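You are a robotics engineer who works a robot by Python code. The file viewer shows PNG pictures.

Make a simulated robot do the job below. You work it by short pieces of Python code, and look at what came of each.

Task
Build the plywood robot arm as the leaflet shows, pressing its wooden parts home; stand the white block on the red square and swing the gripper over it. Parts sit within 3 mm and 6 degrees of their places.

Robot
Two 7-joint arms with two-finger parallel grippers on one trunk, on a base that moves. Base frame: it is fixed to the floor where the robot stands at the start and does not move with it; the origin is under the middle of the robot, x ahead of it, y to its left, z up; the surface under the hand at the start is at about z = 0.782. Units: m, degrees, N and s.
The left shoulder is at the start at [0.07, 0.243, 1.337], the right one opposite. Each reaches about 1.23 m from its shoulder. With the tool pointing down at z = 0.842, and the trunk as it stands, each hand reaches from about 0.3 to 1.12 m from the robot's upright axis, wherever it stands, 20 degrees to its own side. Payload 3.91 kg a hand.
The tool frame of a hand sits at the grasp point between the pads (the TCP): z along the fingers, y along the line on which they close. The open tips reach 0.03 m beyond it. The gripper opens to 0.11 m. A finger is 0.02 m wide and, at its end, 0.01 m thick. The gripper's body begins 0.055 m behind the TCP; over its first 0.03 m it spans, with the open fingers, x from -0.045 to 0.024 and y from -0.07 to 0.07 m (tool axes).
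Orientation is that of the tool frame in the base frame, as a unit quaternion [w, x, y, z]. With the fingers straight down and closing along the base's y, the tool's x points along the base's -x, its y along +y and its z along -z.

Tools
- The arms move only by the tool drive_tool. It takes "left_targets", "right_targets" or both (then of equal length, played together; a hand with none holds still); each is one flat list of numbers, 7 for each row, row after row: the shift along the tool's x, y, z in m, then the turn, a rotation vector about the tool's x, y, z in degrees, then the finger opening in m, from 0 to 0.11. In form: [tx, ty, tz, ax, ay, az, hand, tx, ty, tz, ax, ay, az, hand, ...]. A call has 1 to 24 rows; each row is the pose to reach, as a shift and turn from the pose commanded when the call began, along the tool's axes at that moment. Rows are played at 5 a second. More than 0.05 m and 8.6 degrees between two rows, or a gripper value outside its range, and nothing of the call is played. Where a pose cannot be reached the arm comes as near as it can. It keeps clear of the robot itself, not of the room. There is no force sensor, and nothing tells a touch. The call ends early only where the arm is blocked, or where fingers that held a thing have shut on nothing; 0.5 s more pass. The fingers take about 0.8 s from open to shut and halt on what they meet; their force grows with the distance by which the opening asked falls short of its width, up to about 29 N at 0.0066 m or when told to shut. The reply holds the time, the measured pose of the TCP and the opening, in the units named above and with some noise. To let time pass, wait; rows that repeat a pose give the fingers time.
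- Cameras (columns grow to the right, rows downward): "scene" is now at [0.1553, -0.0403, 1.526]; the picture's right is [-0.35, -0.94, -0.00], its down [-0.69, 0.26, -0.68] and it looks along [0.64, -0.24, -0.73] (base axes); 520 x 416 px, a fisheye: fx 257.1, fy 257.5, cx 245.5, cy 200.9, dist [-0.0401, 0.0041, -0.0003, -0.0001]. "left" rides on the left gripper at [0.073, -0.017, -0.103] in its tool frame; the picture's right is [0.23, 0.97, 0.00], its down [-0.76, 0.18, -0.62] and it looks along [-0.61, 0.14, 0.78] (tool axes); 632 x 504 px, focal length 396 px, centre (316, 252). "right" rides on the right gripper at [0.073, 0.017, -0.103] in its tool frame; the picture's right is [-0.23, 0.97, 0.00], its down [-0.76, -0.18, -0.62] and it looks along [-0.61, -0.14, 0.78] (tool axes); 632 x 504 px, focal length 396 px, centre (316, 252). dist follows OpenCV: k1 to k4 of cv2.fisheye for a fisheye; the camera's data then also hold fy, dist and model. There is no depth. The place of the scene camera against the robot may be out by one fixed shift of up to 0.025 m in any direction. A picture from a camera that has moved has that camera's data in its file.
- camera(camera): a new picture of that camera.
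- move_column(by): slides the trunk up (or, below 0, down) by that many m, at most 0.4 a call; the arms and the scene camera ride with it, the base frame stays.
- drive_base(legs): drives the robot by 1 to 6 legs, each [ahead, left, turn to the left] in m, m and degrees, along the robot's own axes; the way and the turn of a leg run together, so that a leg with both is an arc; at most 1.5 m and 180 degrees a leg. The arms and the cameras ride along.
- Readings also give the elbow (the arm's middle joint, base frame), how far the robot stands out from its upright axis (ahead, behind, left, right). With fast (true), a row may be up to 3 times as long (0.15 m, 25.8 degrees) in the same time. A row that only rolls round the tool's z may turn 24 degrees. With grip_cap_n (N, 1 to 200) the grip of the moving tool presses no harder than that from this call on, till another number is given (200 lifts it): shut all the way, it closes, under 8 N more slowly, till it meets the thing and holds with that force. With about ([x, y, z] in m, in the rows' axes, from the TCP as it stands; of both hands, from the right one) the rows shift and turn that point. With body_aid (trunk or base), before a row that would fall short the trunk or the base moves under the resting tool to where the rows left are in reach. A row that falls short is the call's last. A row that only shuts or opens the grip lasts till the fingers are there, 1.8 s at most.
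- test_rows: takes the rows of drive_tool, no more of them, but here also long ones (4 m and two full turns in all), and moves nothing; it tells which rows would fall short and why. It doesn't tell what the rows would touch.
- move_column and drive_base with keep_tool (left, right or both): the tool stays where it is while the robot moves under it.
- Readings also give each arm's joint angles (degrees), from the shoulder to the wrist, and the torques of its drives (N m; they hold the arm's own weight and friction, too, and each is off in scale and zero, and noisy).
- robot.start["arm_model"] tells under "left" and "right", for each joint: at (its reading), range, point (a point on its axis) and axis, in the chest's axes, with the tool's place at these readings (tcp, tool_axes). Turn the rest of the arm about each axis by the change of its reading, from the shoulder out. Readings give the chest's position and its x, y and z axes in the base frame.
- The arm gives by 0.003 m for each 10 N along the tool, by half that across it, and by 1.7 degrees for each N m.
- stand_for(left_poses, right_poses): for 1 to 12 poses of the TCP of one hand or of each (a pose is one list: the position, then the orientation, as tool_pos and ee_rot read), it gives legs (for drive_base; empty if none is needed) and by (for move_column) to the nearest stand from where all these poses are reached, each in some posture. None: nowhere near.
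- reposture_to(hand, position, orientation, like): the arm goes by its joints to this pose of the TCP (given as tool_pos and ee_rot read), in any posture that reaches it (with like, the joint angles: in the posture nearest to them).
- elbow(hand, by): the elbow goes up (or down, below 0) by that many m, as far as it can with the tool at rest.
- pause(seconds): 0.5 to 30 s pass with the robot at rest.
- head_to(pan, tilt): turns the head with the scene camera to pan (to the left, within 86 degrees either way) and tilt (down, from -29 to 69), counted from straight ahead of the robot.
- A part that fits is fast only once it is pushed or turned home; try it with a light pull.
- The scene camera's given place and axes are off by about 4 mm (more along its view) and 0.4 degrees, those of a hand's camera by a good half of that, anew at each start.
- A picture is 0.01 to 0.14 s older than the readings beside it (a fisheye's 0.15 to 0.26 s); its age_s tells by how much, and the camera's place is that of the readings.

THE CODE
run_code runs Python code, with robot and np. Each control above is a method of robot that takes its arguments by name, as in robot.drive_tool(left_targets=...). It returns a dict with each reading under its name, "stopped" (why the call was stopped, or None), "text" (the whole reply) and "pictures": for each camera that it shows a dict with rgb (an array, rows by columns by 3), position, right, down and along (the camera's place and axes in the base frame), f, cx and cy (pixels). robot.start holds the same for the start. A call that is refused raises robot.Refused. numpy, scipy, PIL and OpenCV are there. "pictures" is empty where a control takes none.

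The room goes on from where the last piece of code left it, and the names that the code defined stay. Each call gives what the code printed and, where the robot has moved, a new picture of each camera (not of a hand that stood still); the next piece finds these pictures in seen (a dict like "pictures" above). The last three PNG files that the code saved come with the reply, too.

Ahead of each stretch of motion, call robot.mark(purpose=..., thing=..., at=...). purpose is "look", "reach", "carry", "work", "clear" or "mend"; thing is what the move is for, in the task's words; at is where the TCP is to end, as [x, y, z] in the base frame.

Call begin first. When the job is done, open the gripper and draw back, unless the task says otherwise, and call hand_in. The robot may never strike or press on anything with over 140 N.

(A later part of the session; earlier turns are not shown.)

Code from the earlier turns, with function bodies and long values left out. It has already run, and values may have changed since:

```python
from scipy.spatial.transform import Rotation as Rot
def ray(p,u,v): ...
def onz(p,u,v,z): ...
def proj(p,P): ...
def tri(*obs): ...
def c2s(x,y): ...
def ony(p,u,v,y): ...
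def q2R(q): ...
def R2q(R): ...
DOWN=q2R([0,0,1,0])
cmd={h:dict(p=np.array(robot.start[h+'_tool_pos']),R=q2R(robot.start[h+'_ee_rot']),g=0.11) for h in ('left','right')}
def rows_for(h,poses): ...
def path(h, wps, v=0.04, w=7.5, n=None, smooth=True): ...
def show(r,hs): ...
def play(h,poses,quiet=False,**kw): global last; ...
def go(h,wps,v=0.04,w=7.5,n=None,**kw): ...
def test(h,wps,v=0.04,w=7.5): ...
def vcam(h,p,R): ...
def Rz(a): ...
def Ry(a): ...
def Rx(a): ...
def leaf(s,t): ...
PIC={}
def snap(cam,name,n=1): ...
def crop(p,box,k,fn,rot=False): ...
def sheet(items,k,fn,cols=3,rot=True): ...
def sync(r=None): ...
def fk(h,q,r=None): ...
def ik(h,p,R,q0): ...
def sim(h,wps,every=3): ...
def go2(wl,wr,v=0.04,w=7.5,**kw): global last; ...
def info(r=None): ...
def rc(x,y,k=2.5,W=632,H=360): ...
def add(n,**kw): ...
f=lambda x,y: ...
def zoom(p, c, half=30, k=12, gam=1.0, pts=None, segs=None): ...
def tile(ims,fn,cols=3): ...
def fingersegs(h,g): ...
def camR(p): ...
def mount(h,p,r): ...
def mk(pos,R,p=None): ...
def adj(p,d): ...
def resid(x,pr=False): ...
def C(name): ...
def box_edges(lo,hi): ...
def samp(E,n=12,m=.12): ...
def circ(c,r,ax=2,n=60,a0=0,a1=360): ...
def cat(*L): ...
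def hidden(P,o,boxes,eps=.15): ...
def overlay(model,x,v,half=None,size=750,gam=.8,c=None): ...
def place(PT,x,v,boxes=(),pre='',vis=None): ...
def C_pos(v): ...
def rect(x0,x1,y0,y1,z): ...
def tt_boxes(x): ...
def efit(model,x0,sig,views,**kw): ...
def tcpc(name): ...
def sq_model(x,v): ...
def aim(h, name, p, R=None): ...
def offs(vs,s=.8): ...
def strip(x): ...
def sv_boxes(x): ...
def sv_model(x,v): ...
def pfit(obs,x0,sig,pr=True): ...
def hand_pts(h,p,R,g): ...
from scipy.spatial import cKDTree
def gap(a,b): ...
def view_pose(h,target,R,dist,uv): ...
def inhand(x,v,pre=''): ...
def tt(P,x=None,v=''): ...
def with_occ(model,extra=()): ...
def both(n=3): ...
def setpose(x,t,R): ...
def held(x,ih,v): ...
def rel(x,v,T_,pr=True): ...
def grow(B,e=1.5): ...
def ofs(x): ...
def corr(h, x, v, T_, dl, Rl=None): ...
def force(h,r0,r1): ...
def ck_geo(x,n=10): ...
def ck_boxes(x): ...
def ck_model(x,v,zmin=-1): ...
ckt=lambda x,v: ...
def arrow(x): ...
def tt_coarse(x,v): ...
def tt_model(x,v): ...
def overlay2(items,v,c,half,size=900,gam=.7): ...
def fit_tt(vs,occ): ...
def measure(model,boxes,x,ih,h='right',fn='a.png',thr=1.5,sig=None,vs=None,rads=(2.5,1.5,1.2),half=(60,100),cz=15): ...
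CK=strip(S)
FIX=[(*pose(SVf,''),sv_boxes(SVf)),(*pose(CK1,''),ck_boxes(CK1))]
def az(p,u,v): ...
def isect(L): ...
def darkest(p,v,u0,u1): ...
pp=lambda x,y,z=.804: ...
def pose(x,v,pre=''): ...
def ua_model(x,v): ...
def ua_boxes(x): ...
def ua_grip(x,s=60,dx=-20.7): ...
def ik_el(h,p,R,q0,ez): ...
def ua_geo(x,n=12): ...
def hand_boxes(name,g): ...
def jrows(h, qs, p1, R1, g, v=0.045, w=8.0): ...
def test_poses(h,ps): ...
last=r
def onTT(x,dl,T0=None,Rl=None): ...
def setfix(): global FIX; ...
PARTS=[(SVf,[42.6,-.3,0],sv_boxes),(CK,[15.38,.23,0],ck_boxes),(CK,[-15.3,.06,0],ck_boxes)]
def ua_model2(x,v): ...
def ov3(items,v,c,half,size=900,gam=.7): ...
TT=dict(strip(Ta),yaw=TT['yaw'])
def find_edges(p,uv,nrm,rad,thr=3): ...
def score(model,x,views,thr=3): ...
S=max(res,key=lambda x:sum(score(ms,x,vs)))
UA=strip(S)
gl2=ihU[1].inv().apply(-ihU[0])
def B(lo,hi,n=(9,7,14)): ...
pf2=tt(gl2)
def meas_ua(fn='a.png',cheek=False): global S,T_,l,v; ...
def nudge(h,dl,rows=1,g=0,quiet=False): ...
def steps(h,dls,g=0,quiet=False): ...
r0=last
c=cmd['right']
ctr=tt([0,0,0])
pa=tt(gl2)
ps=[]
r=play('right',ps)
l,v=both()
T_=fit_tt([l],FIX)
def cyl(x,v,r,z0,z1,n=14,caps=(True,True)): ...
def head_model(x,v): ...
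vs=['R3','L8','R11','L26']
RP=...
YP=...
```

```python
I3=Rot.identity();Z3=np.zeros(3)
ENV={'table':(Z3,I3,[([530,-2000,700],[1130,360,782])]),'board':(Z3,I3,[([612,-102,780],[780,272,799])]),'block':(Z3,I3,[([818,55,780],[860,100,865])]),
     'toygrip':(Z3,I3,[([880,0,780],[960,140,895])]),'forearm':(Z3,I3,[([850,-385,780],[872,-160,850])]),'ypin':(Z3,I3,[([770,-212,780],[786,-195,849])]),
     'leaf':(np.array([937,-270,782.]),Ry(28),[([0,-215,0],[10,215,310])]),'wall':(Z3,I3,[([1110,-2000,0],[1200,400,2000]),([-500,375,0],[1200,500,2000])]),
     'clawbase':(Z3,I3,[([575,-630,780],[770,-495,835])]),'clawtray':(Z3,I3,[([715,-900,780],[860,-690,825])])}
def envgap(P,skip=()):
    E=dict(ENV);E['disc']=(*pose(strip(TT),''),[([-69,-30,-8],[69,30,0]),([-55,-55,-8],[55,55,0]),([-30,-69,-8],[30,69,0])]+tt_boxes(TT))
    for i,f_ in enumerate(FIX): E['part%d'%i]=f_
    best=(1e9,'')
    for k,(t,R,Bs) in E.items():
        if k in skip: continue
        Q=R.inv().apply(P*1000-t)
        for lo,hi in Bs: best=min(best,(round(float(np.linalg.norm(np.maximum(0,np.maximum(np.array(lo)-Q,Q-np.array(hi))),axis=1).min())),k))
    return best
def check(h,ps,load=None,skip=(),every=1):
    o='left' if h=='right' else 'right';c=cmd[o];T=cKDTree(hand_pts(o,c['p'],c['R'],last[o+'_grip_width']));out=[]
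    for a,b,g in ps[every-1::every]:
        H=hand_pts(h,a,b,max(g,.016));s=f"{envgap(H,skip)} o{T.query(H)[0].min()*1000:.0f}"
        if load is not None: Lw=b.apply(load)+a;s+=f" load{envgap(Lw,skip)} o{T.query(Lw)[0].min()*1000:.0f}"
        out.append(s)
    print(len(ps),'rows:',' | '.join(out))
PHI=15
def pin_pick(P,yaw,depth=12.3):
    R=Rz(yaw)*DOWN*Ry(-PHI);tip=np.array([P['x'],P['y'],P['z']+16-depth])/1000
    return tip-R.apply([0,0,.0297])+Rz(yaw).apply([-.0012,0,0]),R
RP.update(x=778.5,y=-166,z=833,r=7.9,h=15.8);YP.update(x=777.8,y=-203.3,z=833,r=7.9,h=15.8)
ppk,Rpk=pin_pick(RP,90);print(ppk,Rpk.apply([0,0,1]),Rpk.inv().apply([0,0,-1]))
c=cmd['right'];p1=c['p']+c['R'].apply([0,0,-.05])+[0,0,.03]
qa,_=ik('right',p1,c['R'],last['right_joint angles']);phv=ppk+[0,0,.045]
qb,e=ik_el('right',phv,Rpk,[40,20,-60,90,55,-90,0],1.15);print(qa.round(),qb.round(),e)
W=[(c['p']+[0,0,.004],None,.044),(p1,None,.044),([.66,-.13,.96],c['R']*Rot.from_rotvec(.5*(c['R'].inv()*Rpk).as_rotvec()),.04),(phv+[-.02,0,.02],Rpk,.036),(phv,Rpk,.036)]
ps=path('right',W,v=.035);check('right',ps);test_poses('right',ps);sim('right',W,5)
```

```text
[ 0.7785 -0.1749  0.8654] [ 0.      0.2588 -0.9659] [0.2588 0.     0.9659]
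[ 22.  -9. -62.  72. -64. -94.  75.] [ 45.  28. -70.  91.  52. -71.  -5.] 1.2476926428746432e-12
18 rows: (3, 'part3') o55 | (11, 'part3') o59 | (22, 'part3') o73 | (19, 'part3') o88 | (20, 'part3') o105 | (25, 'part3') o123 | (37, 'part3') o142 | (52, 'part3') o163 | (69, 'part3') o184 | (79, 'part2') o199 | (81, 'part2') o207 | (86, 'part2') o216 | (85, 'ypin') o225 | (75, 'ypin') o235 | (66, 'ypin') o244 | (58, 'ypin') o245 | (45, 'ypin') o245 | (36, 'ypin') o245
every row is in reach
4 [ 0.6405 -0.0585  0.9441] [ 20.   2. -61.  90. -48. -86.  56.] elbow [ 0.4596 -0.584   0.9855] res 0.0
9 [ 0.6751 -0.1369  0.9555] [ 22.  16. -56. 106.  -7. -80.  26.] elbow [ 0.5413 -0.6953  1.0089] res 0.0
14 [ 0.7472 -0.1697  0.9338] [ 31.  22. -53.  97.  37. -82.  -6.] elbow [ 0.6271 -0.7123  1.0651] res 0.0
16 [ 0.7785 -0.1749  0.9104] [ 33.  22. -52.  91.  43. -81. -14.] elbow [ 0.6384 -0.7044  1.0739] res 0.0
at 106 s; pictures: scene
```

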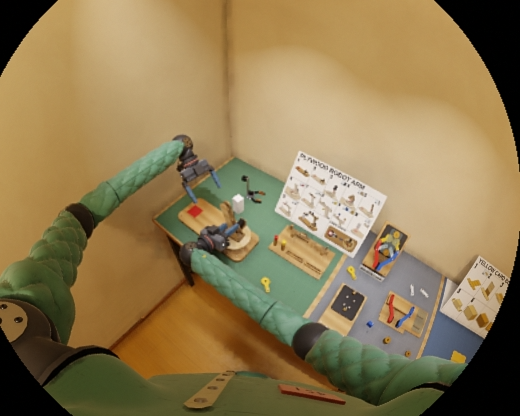

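```python
robot.mark(purpose='clear',thing='wooden upper arm',at=list(p1))
play('right',[(c['p'],c['R'],.046)],quiet=True)
play('right',[(c['p']+.3*(p1-c['p']),c['R'],.046),(p1,c['R'],.046)],quiet=True)
robot.mark(purpose='reach',thing='red pin',at=list(ppk))
r=go('right',W[2:],v=.038);info()
l,v=both();T_=fit_tt([l],FIX);TT['yaw']=T_['yaw'];setfix()
vs=[l,v];P1=efit(with_occ(head_model),RP,dict(x=3,y=3,z=.7,**offs(vs,1.2)),vs,rads=(6,4,2,1.5));print(inhand(P1,v)[0])
Uf=efit(with_occ(ua_model,FIX[:3]),dict(onTT(UA,[0,0,0]),**ofs(T_)),dict(x=1,z=1,ry=1,rx=1,L=2,r=1),[l]);rel(Uf,l,T_)
tile([ov3([(head_model,P1)],v,(310,100),90,900),ov3([(with_occ(ua_model,FIX[:3]),Uf)],l,(310,190),150,900)],'a.png')
```

```text
right t 111.2 pos [ 0.7761 -0.1755  0.9105] err mm [-2.4 -0.6  0.1] rot err [-0.13  0.1  -0.15] grip 0.0366 stop None
left [49.3, 38.3, -55.5, 68.8, 97.6, -94.1, -104.4] elbow [0.2256, 0.1665, 1.2147]
right [34.3, 22.9, -54.7, 93.1, 43.1, -80.9, -10.9] elbow [0.6496, -0.7206, 1.0809]
views L38 R38 tcp by camera [0.7074 0.1351 0.9909] [ 0.776  -0.1752  0.9104]
yaw=0.33(0.14) oxL38=-1.37(0.08) oyL38=-0.66(0.29) ozL38=-0.07(0.23)
{'L38': (265, 0.23)}
x=779.26(0.83) y=-164.95(1.12) z=832.84(0.57) oxL38=-0.20(0.84) oyL38=-0.16(1.13) ozL38=0.69(0.77) oxR38=0.32(0.83) oyR38=0.33(1.07) ozR38=-1.15(0.83)
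{'L38': (70, 0.38), 'R38': (60, 0.2)}
[ 9.893  -3.5882 78.8246]
x=693.67(0.11) z=832.70(0.33) ry=0.53(0.06) rx=0.82(0.54) L=126.05(1.04) r=16.97(0.81)
{'L38': (165, 0.25)}
L38 rel mm [ 0.18 -0.   -0.83] rx ry yaw [0.82 0.53 0.  ]
at 111 s; pictures: scene, right, a.png
```

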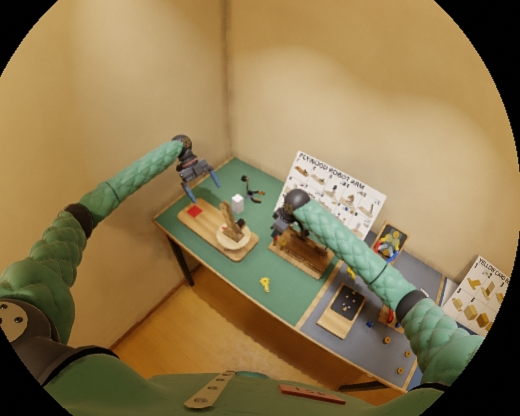

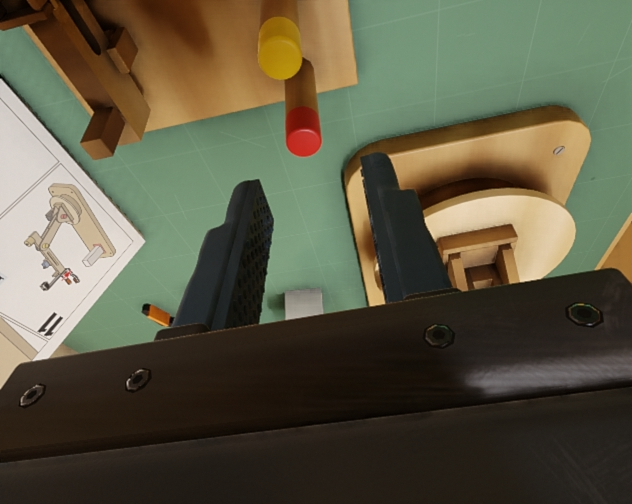

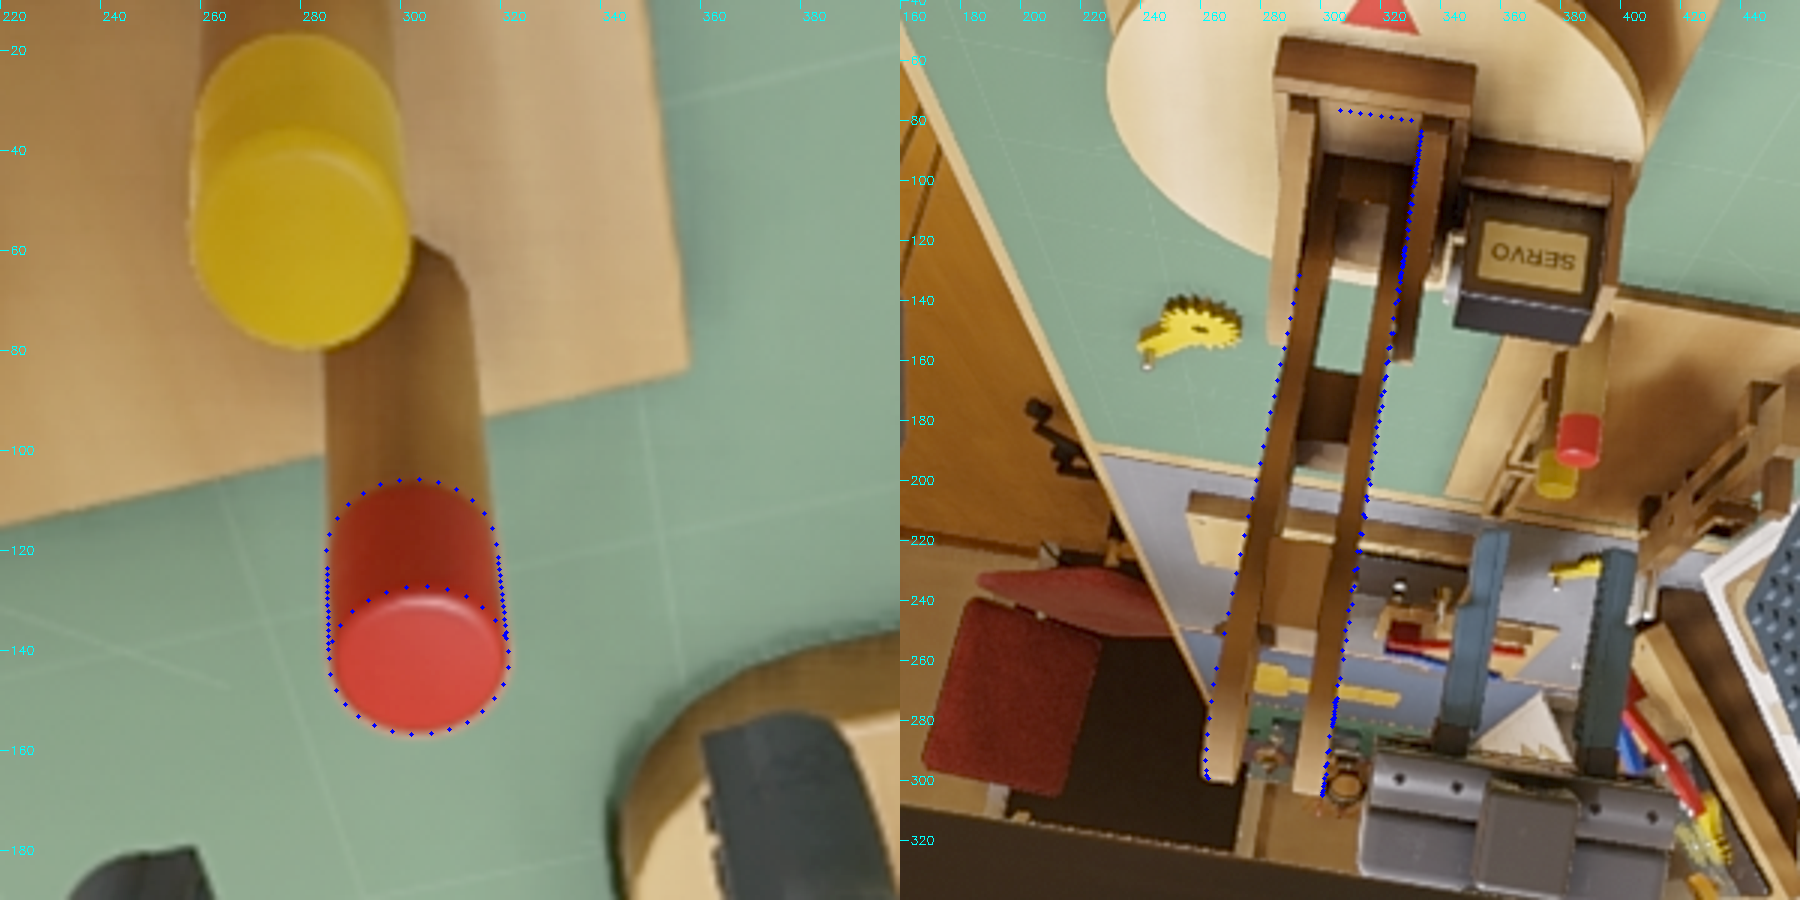

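```python
t,_=pose(P1,v);ppk,Rpk=pin_pick(dict(x=t[0],y=t[1],z=t[2]),90,11)
p,R=aim('right',v,ppk,Rpk)
r=go('right',[(p,R,.028)],v=.022)
l0,v0=l,v;l,v=both();vs=[v0,v,l]
P2=efit(with_occ(head_model),P1,dict(x=3,y=3,z=1,r=.2,h=.3,**offs(vs,1.0)),vs,rads=(5,3,2,1.5));ih=inhand(P2,v)
ax=ih[1].apply([0,0,-1]);print('head base in hand',ih[0],'tip corner to head base',(ih[0]-[9.7,0,29.7])@ax)
tile([ov3([(head_model,P2)],v,(315,170),60,700),ov3([(head_model,P2)],l,(385,195),35,700)],'a.png')
```

```text
right t 112.3 pos [ 0.7805 -0.1752  0.8649] err mm [-1.6 -2.  -0.4] rot err [ 0.28  0.33 -0.07] grip 0.0275 stop None
views L39 R39 tcp by camera [0.7073 0.135  0.991 ] [ 0.7793 -0.1767  0.8638]
x=779.00(0.58) y=-166.00(0.82) z=832.83(0.63) r=7.85(0.06) h=15.39(0.18) oxR38=0.53(0.58) oyR38=1.16(0.75) ozR38=-0.54(0.80) oxR39=0.02(0.58) oyR39=-0.64(0.76) ozR39=-1.07(0.69) oxL39=-0.25(0.60) oyL39=-0.31(0.96) ozL39=0.46(0.75)
{'R38': (60, 0.11), 'R39': (59, 0.17), 'L39': (69, 0.23)}
head base in hand [-1.1509  0.2165 33.5817] tip corner to head base 0.8620427406522432
at 112 s; pictures: scene, right, a.png
```

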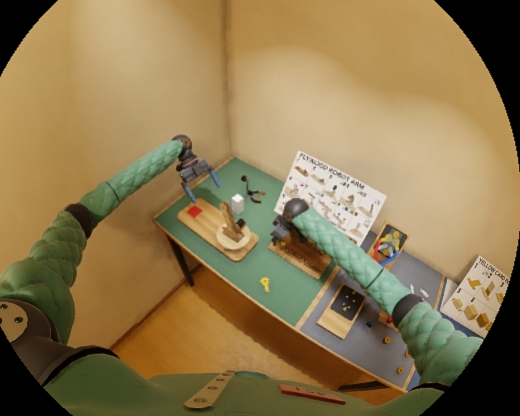

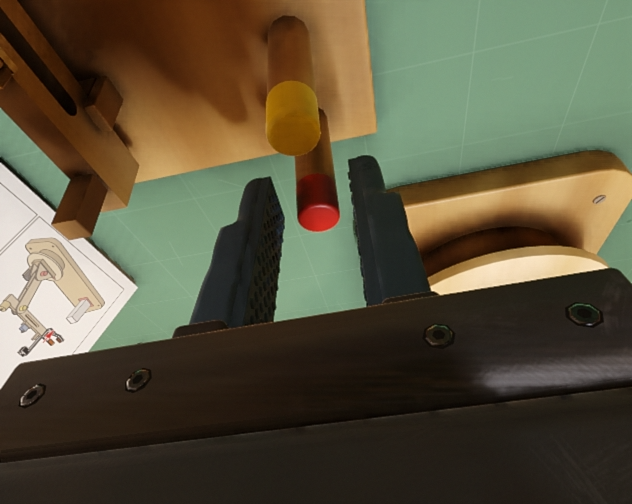

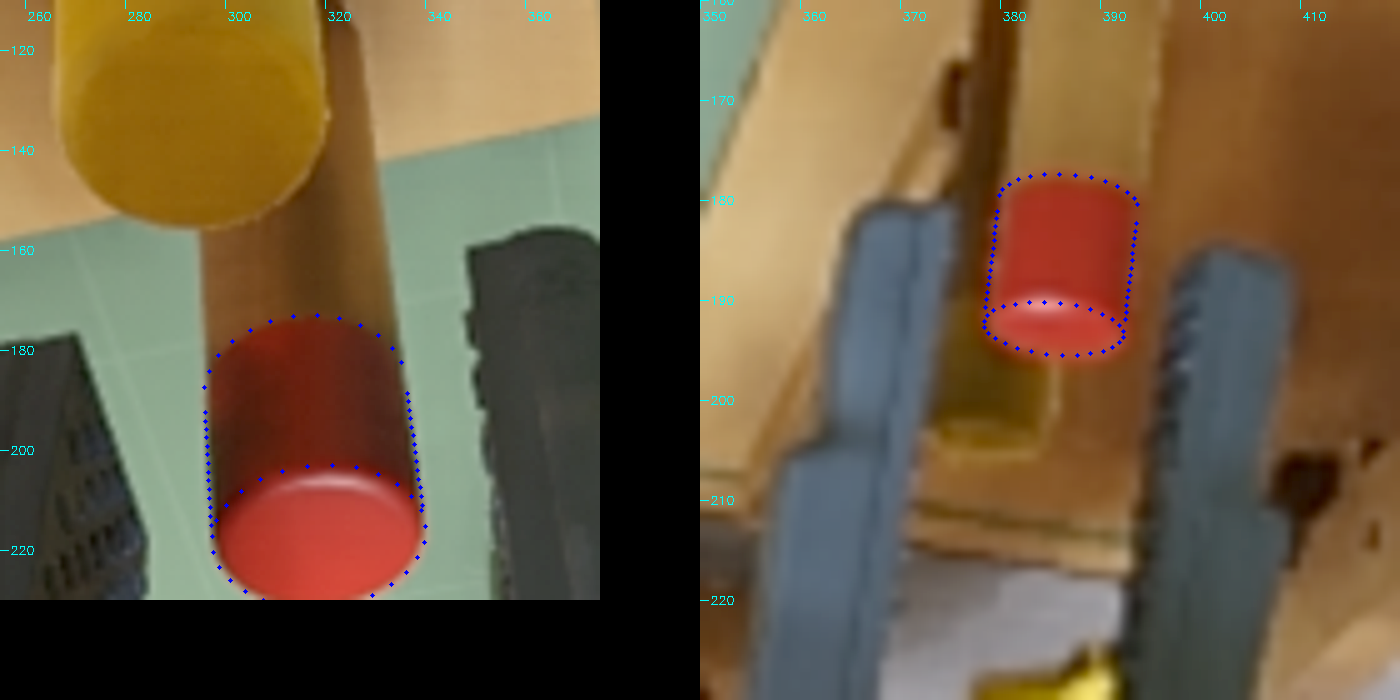

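```python
def setpose(x,t,R):
    if 'RB' in x: R=R*x['RB'].inv()
    e=R.as_euler('ZYX',degrees=True);return dict(strip(x),x=t[0],y=t[1],z=t[2],yaw=e[0],ry=e[1],rx=e[2])
c=cmd['right'];pkR=c['p'].copy();RkR=c['R'];hb=ih[0].copy()
r=play('right',[(pkR+[0,.0005,0],RkR,0)])
s_,c_=np.sin(np.radians(PHI)),np.cos(np.radians(PHI))
RIN=Rot.from_matrix(np.array([[s_,0,c_],[0,-1,0],[c_,0,-s_]]).T)
Rin=Rz(TT['yaw'])*RIN;ppre=tt([-72,0,31])-Rin.apply(hb/1000)
robot.mark(purpose='carry',thing='red pin',at=list(tt([-18.3,0,30])-Rin.apply(hb/1000)))
r=play('right',[(pkR+[0,.0005,z/1000],RkR,0) for z in(5,14,26,40,55)])
snap('right','Rp1',3);tile([zoom(PIC['Rp1'],(305,150),90,5,.8)],'a.png')
Rm=RkR*Rot.from_rotvec(.55*(RkR.inv()*Rin).as_rotvec())
W=[([.645,-.15,.935],Rm,None),(ppre+[-.008,-.035,.025],RkR*Rot.from_rotvec(.93*(RkR.inv()*Rin).as_rotvec()),None),(ppre,Rin,None)]
load=(hb+np.outer(np.linspace(0,42,5),ax))/1000
ps=path('right',W,v=.038);check('right',ps,load);test_poses('right',ps+[(ppre+[.055,0,0],Rin,0)]);sim('right',W,5);print(ppre)
```

```text
right t 113.1 pos [ 0.7809 -0.1741  0.8664] err mm [-1.2 -1.4  1.1] rot err [ 0.12  0.33 -0.07] grip 0.0144 stop None
right t 114.7 pos [ 0.7811 -0.1754  0.9209] err mm [-1.  -2.7  0.6] rot err [ 0.12  0.33 -0.07] grip 0.0144 stop None
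18 rows: (45, 'ypin') o239 load(31, 'ypin') o275 | (49, 'ypin') o229 load(28, 'ypin') o274 | (53, 'ypin') o216 load(29, 'ypin') o274 | (60, 'ypin') o203 load(33, 'ypin') o275 | (68, 'ypin') o194 load(39, 'ypin') o275 | (78, 'ypin') o187 load(47, 'ypin') o275 | (74, 'part3') o185 load(56, 'ypin') o276 | (66, 'part3') o184 load(66, 'ypin') o277 | (65, 'part3') o176 load(77, 'ypin') o278 | (72, 'part3') o171 load(88, 'ypin') o276 | (76, 'part3') o157 load(80, 'disc') o263 | (70, 'part2') o150 load(68, 'disc') o249 | (61, 'part2') o147 load(58, 'disc') o236 | (57, 'part2') o143 load(51, 'disc') o223 | (55, 'disc') o137 load(41, 'part2') o211 | (50, 'disc') o135 load(31, 'part2') o199 | (35, 'disc') o128 load(15, 'part2') o181 | (25, 'disc') o126 load(12, 'part2') o173
every row is in reach
4 [ 0.7161 -0.1618  0.9274] [ 42.  20. -70.  96.  29. -95. -17.] elbow [ 0.6789 -0.6606  1.1073] res 0.0
9 [ 0.6435 -0.1478  0.9342] [  49.   14.  -89.   98.   16. -110.  -27.] elbow [ 0.6935 -0.5854  1.1372] res 0.0
14 [ 0.5943 -0.0737  0.9066] [  55.   -0. -109.   85.    7. -115.  -42.] elbow [ 0.6639 -0.4556  1.17  ] res 0.0
17 [ 0.5893 -0.0193  0.8743] [  57.   -8. -118.   72.    3. -111.  -51.] elbow [ 0.6233 -0.3916  1.1797] res 0.0
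[ 0.5893 -0.0193  0.8743]
at 115 s; pictures: scene, right, a.png
```

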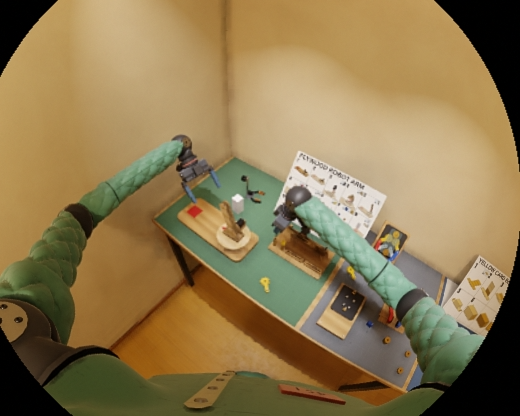

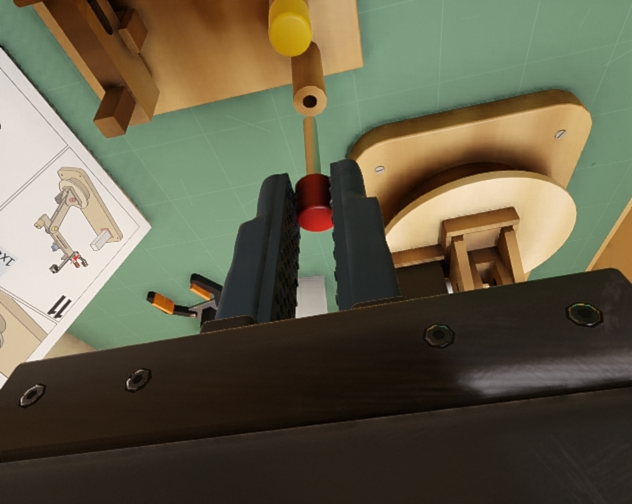

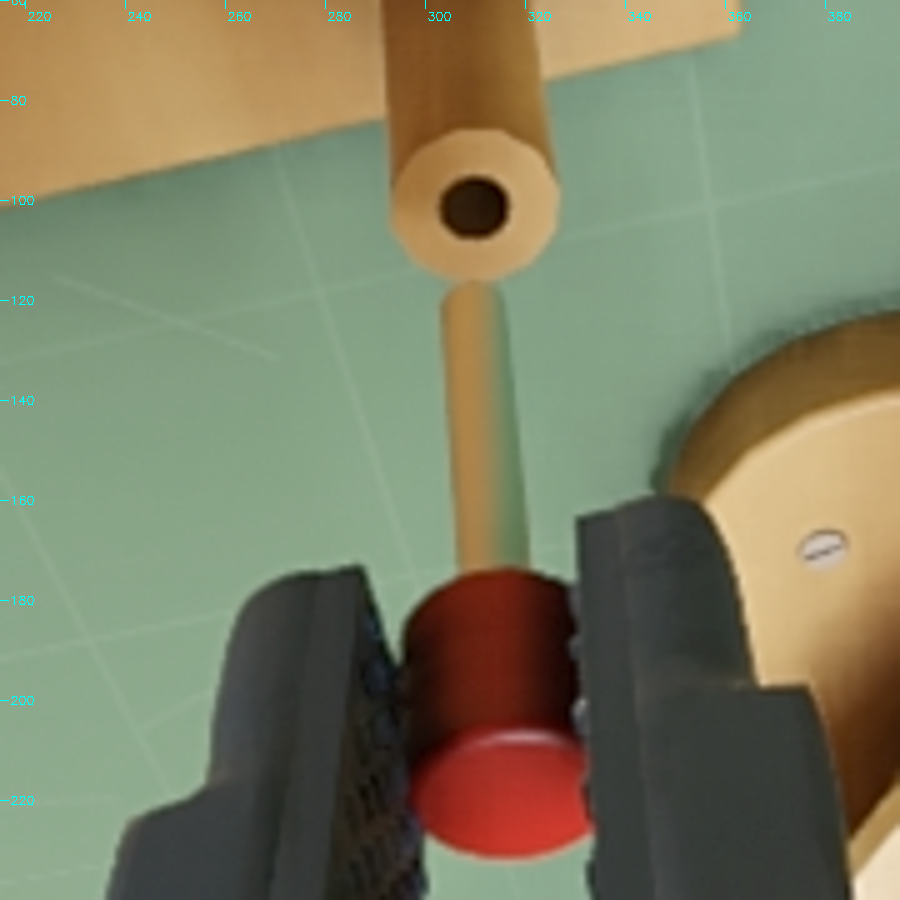

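```python
r=play('right',ps);info()
def pin_model(x,v):
    PT1,v1=cyl(x,v,x['r'],0,x['h']);PT2,v2=cyl(x,v,x['rs'],-x['Ls']+2,0,30,(False,False));P3,T3=circ([0,0,-x['Ls']],x['rt'],2,20)
    t,R=pose(x,v);o=R.inv().apply(C_pos(v)*1000-t);v3=(P3[:,:2]@o[:2])/np.linalg.norm(o[:2])/x['rt']>.5
    P=PT2[0];s=(0-P[:,2])/(o[2]-P[:,2]);Q=P+s[:,None]*(o-P);v2=v2&~((s>0)&(np.hypot(Q[:,0],Q[:,1])<x['r']+.7))
    return place(cat(PT1,PT2,(P3,T3)),x,v,vis=np.r_[v1,v2,v3])
pin_boxes=lambda x:[([-8,-8,0],[8,8,16]),([-3,-3,-x['Ls']],[3,3,0])]
PIN=dict(r=7.85,h=15.4,rs=3,rt=2,Ls=40,RB=Ry(-90));ihP=(hb*[1,0,1]+[0.8,-.4,0],ih[1])
def meas_pin(first=False,fn='a.png'):
    global S,T_,v,l,ihP
    vs=both(4);l,v=vs;S0_=held(PIN,ihP,v);occ=[(*pose(S0_,''),grow(pin_boxes(S0_)))]
    T_=fit_tt([l],occ+FIX);TT['yaw']=T_['yaw'];setfix()
    mk_=with_occ(lambda x,u:ck_model(x,u,17),occ);K=dict(onTT(CK,[-15.3,.06,0]),**ofs(T_),**{'ox'+v:-2,'oz'+v:-1})
    K=efit(mk_,K,{'ox'+v:2,'oy'+v:3,'oz'+v:2},[v],rads=(8,5,3,1.5),thr=1.5);T_.update(ofs(K))
    for k in 'xyz': S0_[k]-=T_['o'+k+v]
    ms=with_occ(pin_model,[(t,R,grow(Bs,1)) for t,R,Bs in FIX])
    S=efit(ms,dict(S0_,**ofs(T_)),dict(x=2,y=2,z=2,yaw=1,ry=2,**(dict(Ls=4,rs=.3,rt=.5) if first else {})),vs,rads=(4,2.5,1.5,1.5));print(score(ms,S,vs))
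    t,R=pose(S,l);t0,R0_=pose(T_,l);tip=R0_.inv().apply(t+R.apply([0,0,-S['Ls']])-t0);hd=R0_.inv().apply(t-t0);print('tip',tip.round(2),'head base',hd.round(2),'in hand',inhand(S,v)[0].round(2))
    tile([ov3([(ms,S),(mk_,K)],l,proj(C(l),(t+R.apply([0,0,-20]))/1000)[0],50,900),ov3([(ms,S),(mk_,K)],v,(305,130),110,900)],fn);return tip,hd
tip,hd=meas_pin(True)
```

```text
right t 118.6 pos [ 0.5876 -0.0181  0.8761] err mm [-1.7  1.2  1.8] rot err [-0.05  0.11 -0.08] grip 0.0144 stop None
left [49.4, 38.2, -55.6, 68.9, 97.5, -94.0, -104.0] elbow [0.2294, 0.1672, 1.2129]
right [57.0, -8.5, -118.7, 73.5, 3.4, -112.2, -50.2] elbow [0.6247, -0.3979, 1.1833]
views L40 R40 tcp by camera [0.7073 0.1351 0.9908] [ 0.586  -0.0187  0.8745]
yaw=0.29(0.14) oxL40=-1.38(0.09) oyL40=-0.76(0.31) ozL40=-0.09(0.24)
{'L40': (260, 0.26)}
oxR40=-0.07(0.91) oyR40=-0.47(0.11) ozR40=-2.19(0.44)
{'R40': (83, 0.17)}
x=618.46(0.13) y=-18.04(0.08) z=866.63(0.10) yaw=-0.02(0.22) ry=-1.50(0.30) Ls=40.20(0.26) rs=2.97(0.05) rt=1.93(0.24)
{'L40': (108, 0.19), 'R40': (80, 0.18)}
[0.95, 0.89]
tip [-34.83   1.02  34.16] head base [-75.02   1.24  33.11] in hand [-1.23 -0.12 33.94]
at 119 s; pictures: scene, right, a.png
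```

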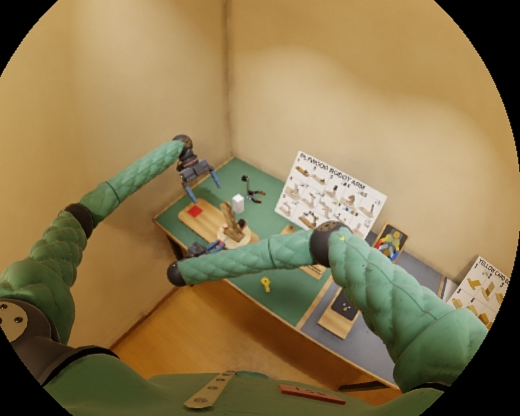

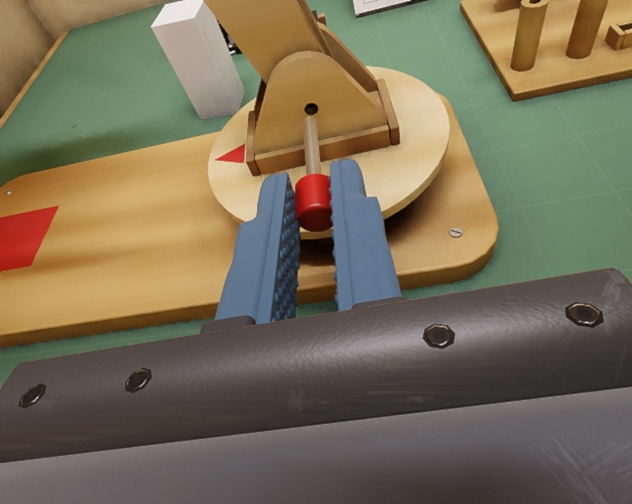

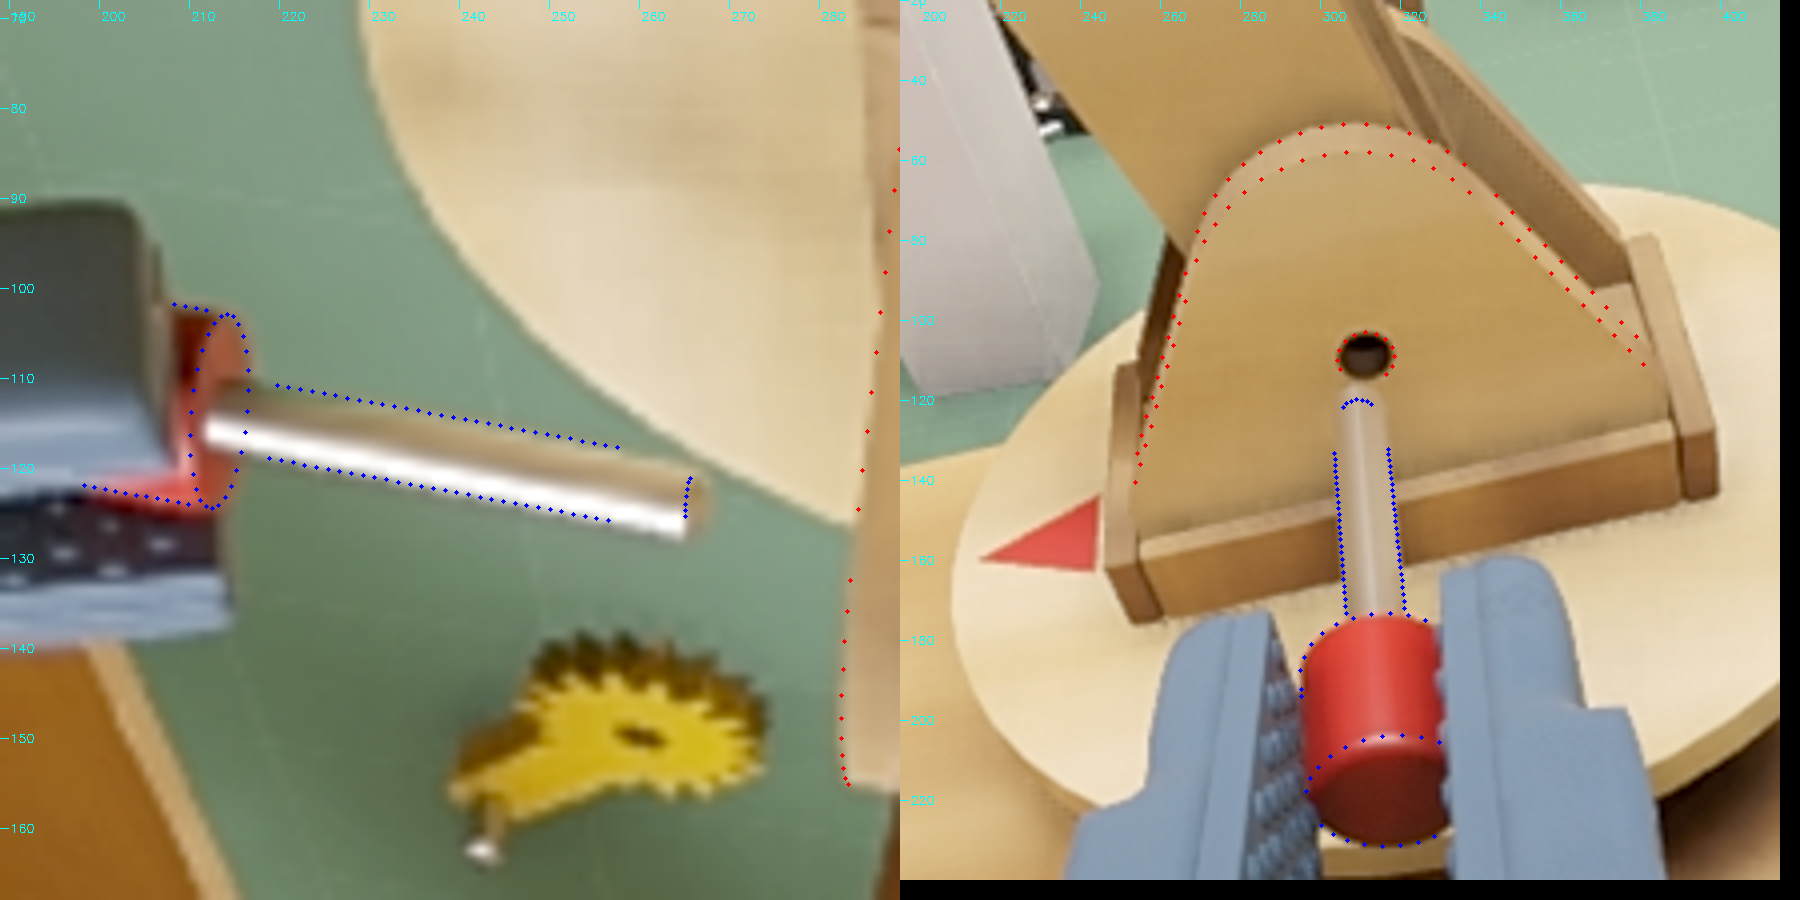

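```python
PIN=strip(S);ihP=inhand(S,v)
p,R=corr('right',S,v,T_,[-62.5,0,30],Ry(-90.1))
r=go('right',[(p,R,None)],v=.005);r0=last
tip,hd=meas_pin()
```

```text
right t 121.8 pos [ 0.6002 -0.0313  0.8614] err mm [-2.   0.1  0.5] rot err [ 0.03  0.02 -0.13] grip 0.0144 stop None
views L41 R41 tcp by camera [0.7072 0.135  0.991 ] [ 0.5976 -0.0311  0.8603]
yaw=0.32(0.15) oxL41=-1.34(0.09) oyL41=-0.83(0.33) ozL41=-0.21(0.26)
{'L41': (252, 0.28)}
oxR41=-2.34(1.44) oyR41=0.38(1.00) ozR41=-0.59(0.49)
{'R41': (43, 0.14)}
x=632.33(0.15) y=-20.04(0.18) z=861.44(0.09) yaw=0.55(0.28) ry=-0.73(0.21)
{'L41': (119, 0.35), 'R41': (84, 0.18)}
[0.9, 0.83]
tip [-20.96  -0.65  28.42] head base [-61.16  -0.81  27.91] in hand [-1.6  -0.2  34.29]
at 122 s; pictures: scene, right, a.png
```

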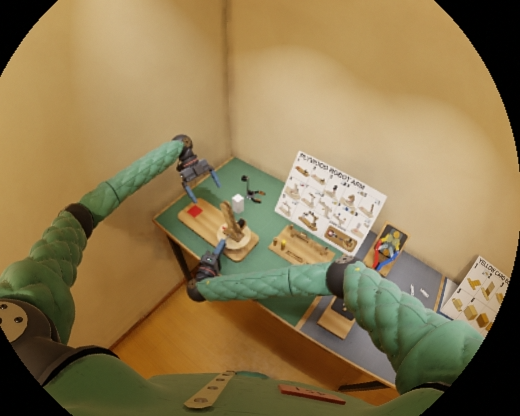

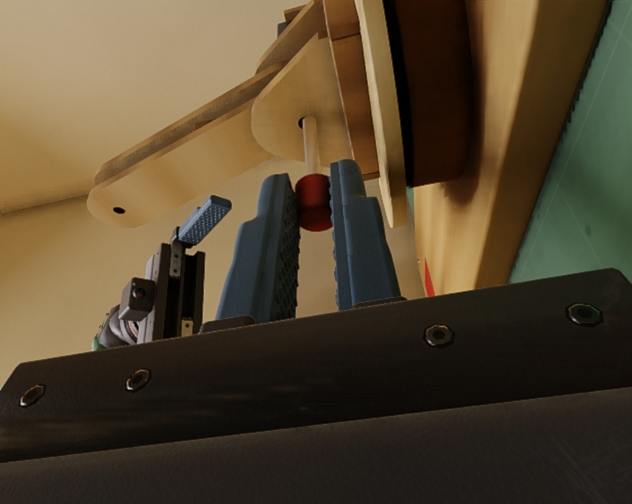

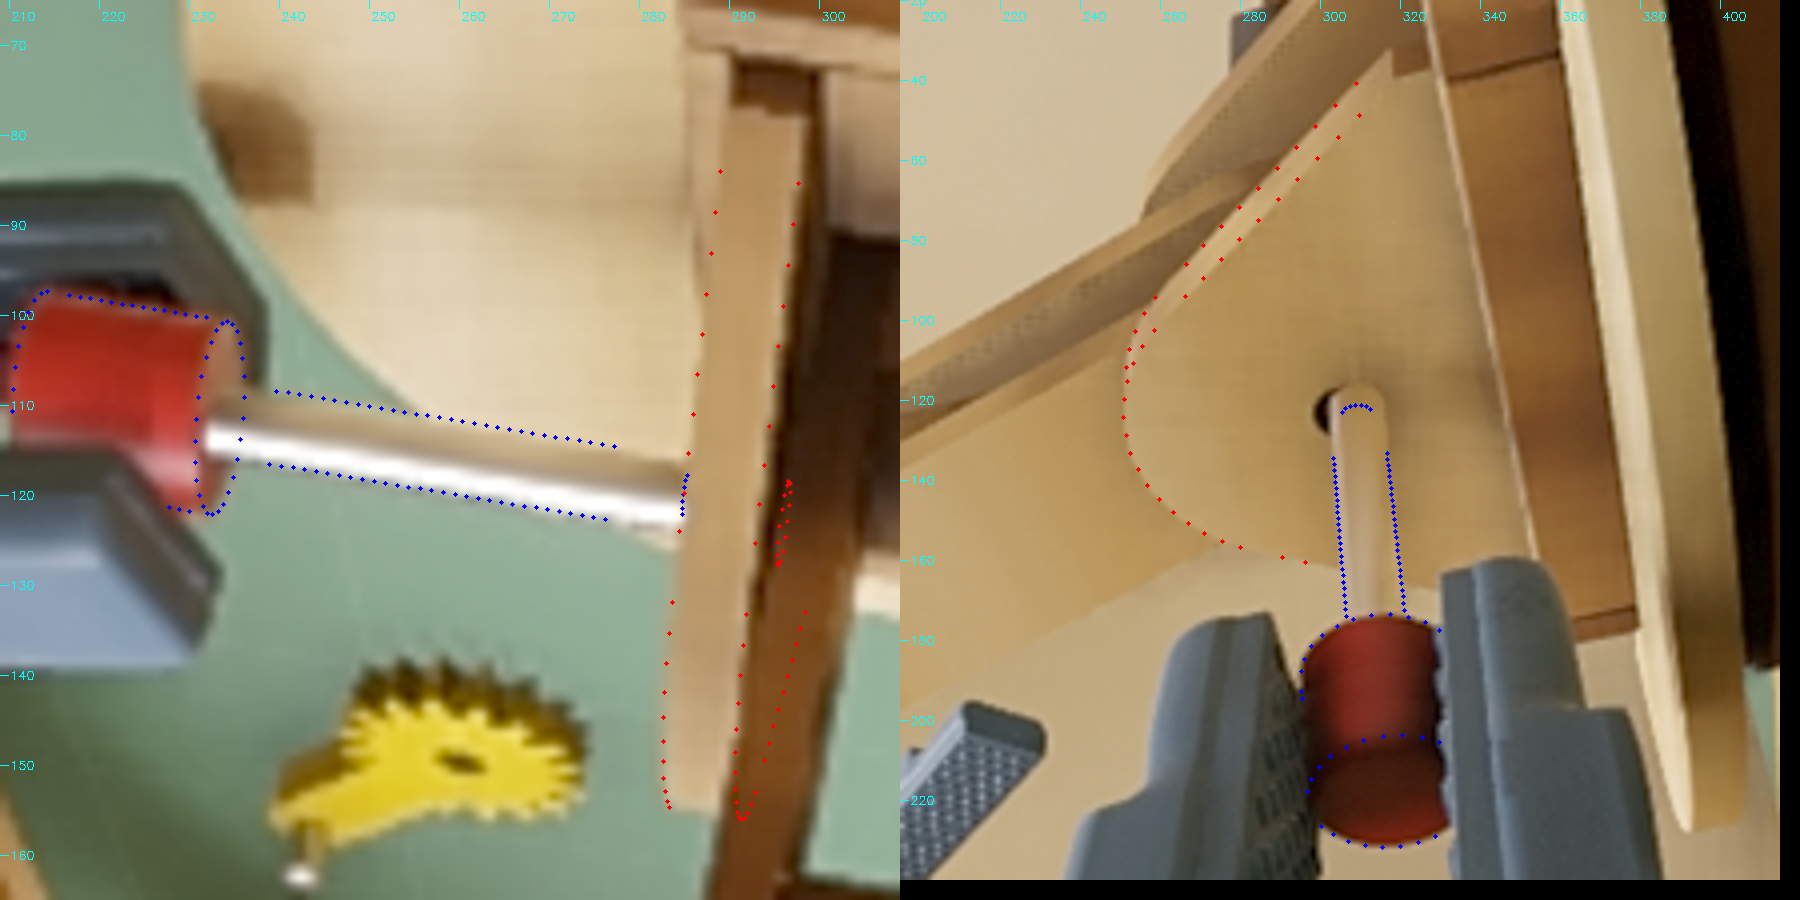

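```python
robot.mark(purpose='work',thing='red pin: push it through the cheeks and upper arm',at=list(tt([-18.3,0,30])-Rin.apply(hb/1000)))
r=steps('right',[[0,.6,1.6],[0,.6,1.6]]);tip,hd=meas_pin(fn='b.png')
e=np.array([0,-tip[1],30-tip[2]])*.8
if np.linalg.norm(e)<1.0:
    r=steps('right',[e+[x,0,0] for x in(1,3,5)]);force('right',r0,r);tip,hd=meas_pin()
```

```text
right t 122.5 pos [ 0.6013 -0.0303  0.8628] err mm [-0.9  0.5  0.3] rot err [ 0.03  0.02 -0.13] grip 0.0144 stop None
views L42 R42 tcp by camera [0.7073 0.135  0.991 ] [ 0.5998 -0.0302  0.8634]
yaw=0.33(0.15) oxL42=-1.29(0.08) oyL42=-0.72(0.32) ozL42=-0.13(0.25)
{'L42': (255, 0.29)}
oxR42=-2.05(1.46) oyR42=0.61(1.01) ozR42=1.14(0.49)
{'R42': (43, 0.16)}
x=633.81(0.29) y=-19.79(0.28) z=862.73(0.11) yaw=1.12(0.31) ry=-0.79(0.23)
{'L42': (96, 0.53), 'R42': (84, 0.2)}
[0.65, 0.9]
tip [-19.48   0.01  29.76] head base [-59.68  -0.55  29.21] in hand [-1.33 -0.15 33.79]
right t 123.3 pos [ 0.6022 -0.0305  0.862 ] err mm [-5.   0.2 -0.7] rot err [ 0.01  0.13 -0.11] grip 0.0144 stop None
dtorque [ 6.09  3.37  2.09 -4.86 -0.04 -0.34  0.07] push N [9.3 1.4 0.9]
views L43 R43 tcp by camera [0.7068 0.135  0.9913] [ 0.6004 -0.0313  0.8607]
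yaw=0.33(0.14) oxL43=-1.32(0.08) oyL43=-0.53(0.33) ozL43=0.11(0.26)
{'L43': (257, 0.26)}
oxR43=-1.60(1.41) oyR43=0.24(0.99) ozR43=-1.69(0.47)
{'R43': (43, 0.13)}
x=634.29(0.19) y=-19.96(0.22) z=862.87(0.11) yaw=0.95(0.30) ry=-0.72(0.24)
{'L43': (111, 0.4), 'R43': (83, 0.36)}
[0.94, 0.86]
tip [-19.    -0.28  29.85] head base [-59.2   -0.72  29.35] in hand [-1.72 -0.16 34.28]
at 123 s; pictures: scene, b.png, a.png
```

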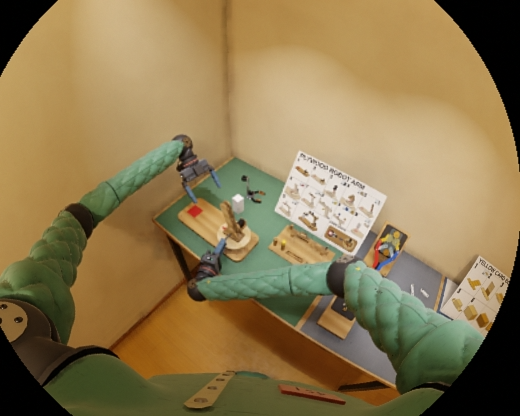

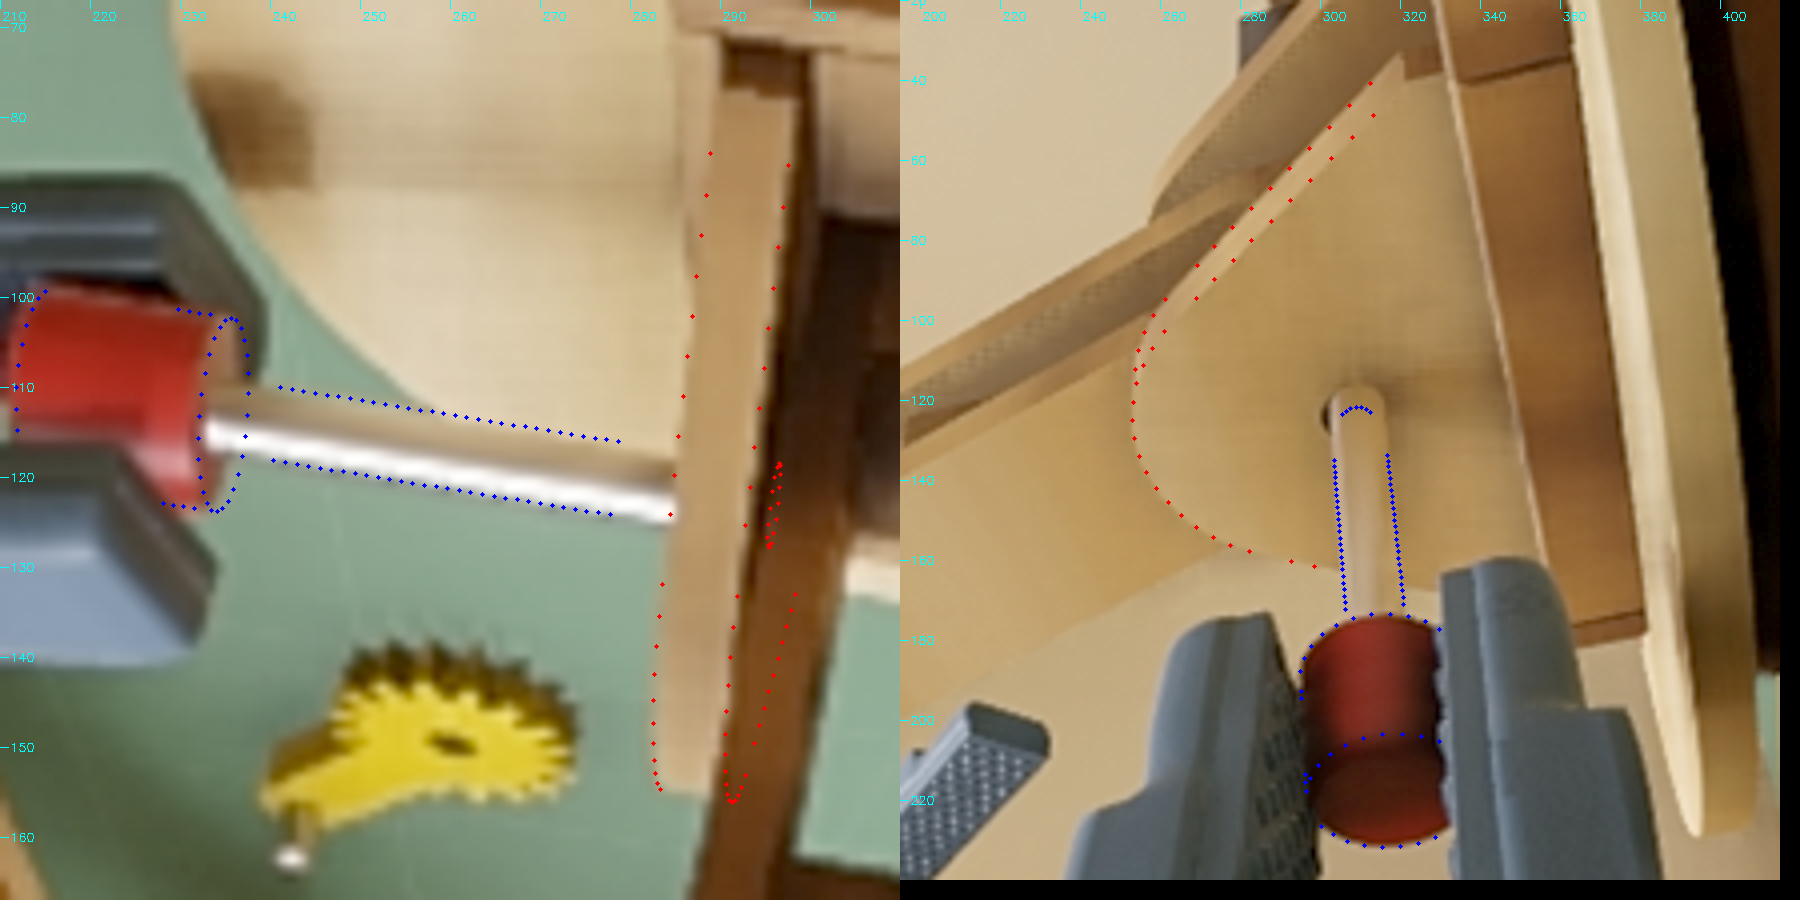

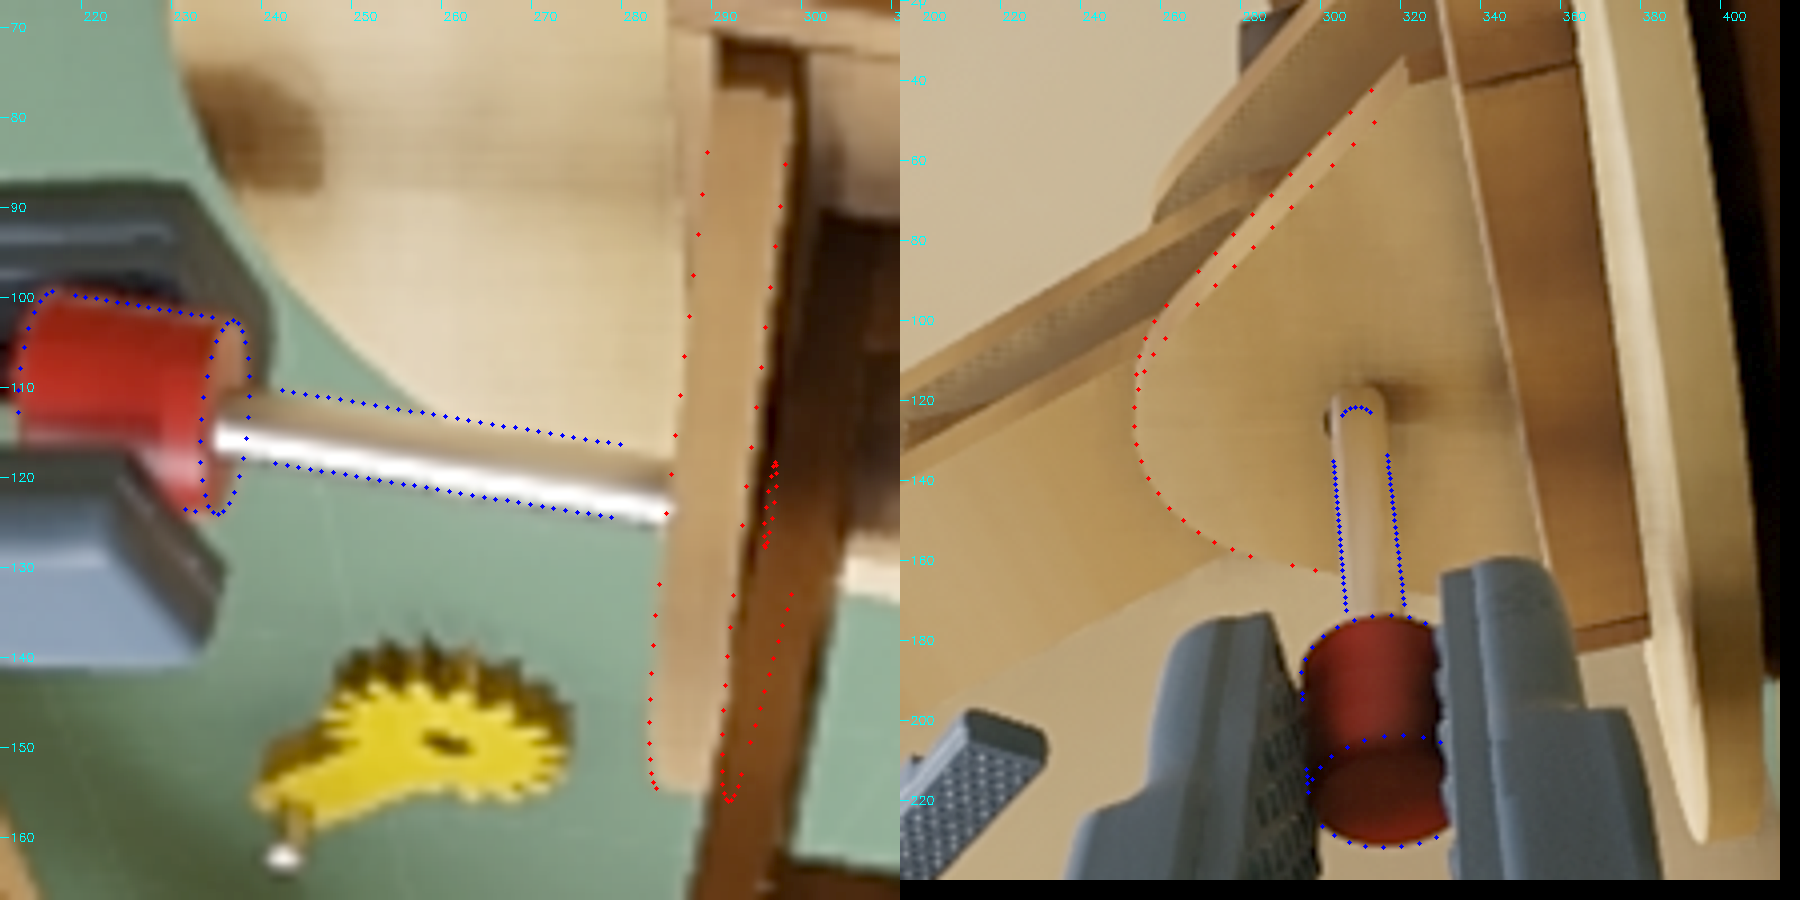

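```python
def hole_model(x,u): return place(circ([-3,0,30],3.45,0,40),x,u)
K=dict(onTT(CK,[-15.3,.06,0]),**ofs(T_))
print(proj(C(v),tt([-18.3,.06,30],T_,v)))
def tipm(x,u): return place(cat(circ([0,0,-41],2.2,2,24),circ([0,0,-40],3,2,24)),x,u)
tile([zoom(PIC['R41'],(308,123),16,20,1),zoom(PIC['R42'],(308,123),16,20,1),ov3([(hole_model,K),(tipm,S)],v,(308,123),16,640,1),zoom(PIC['Rp1'],(308,123),16,20,1),zoom(PIC['R40'],(308,118),16,20,1),zoom(PIC['L40'],(260,122),16,20,1)],'a.png')
```

```text
[[309.0658 125.2721]]
at 123 s; pictures: a.png
```

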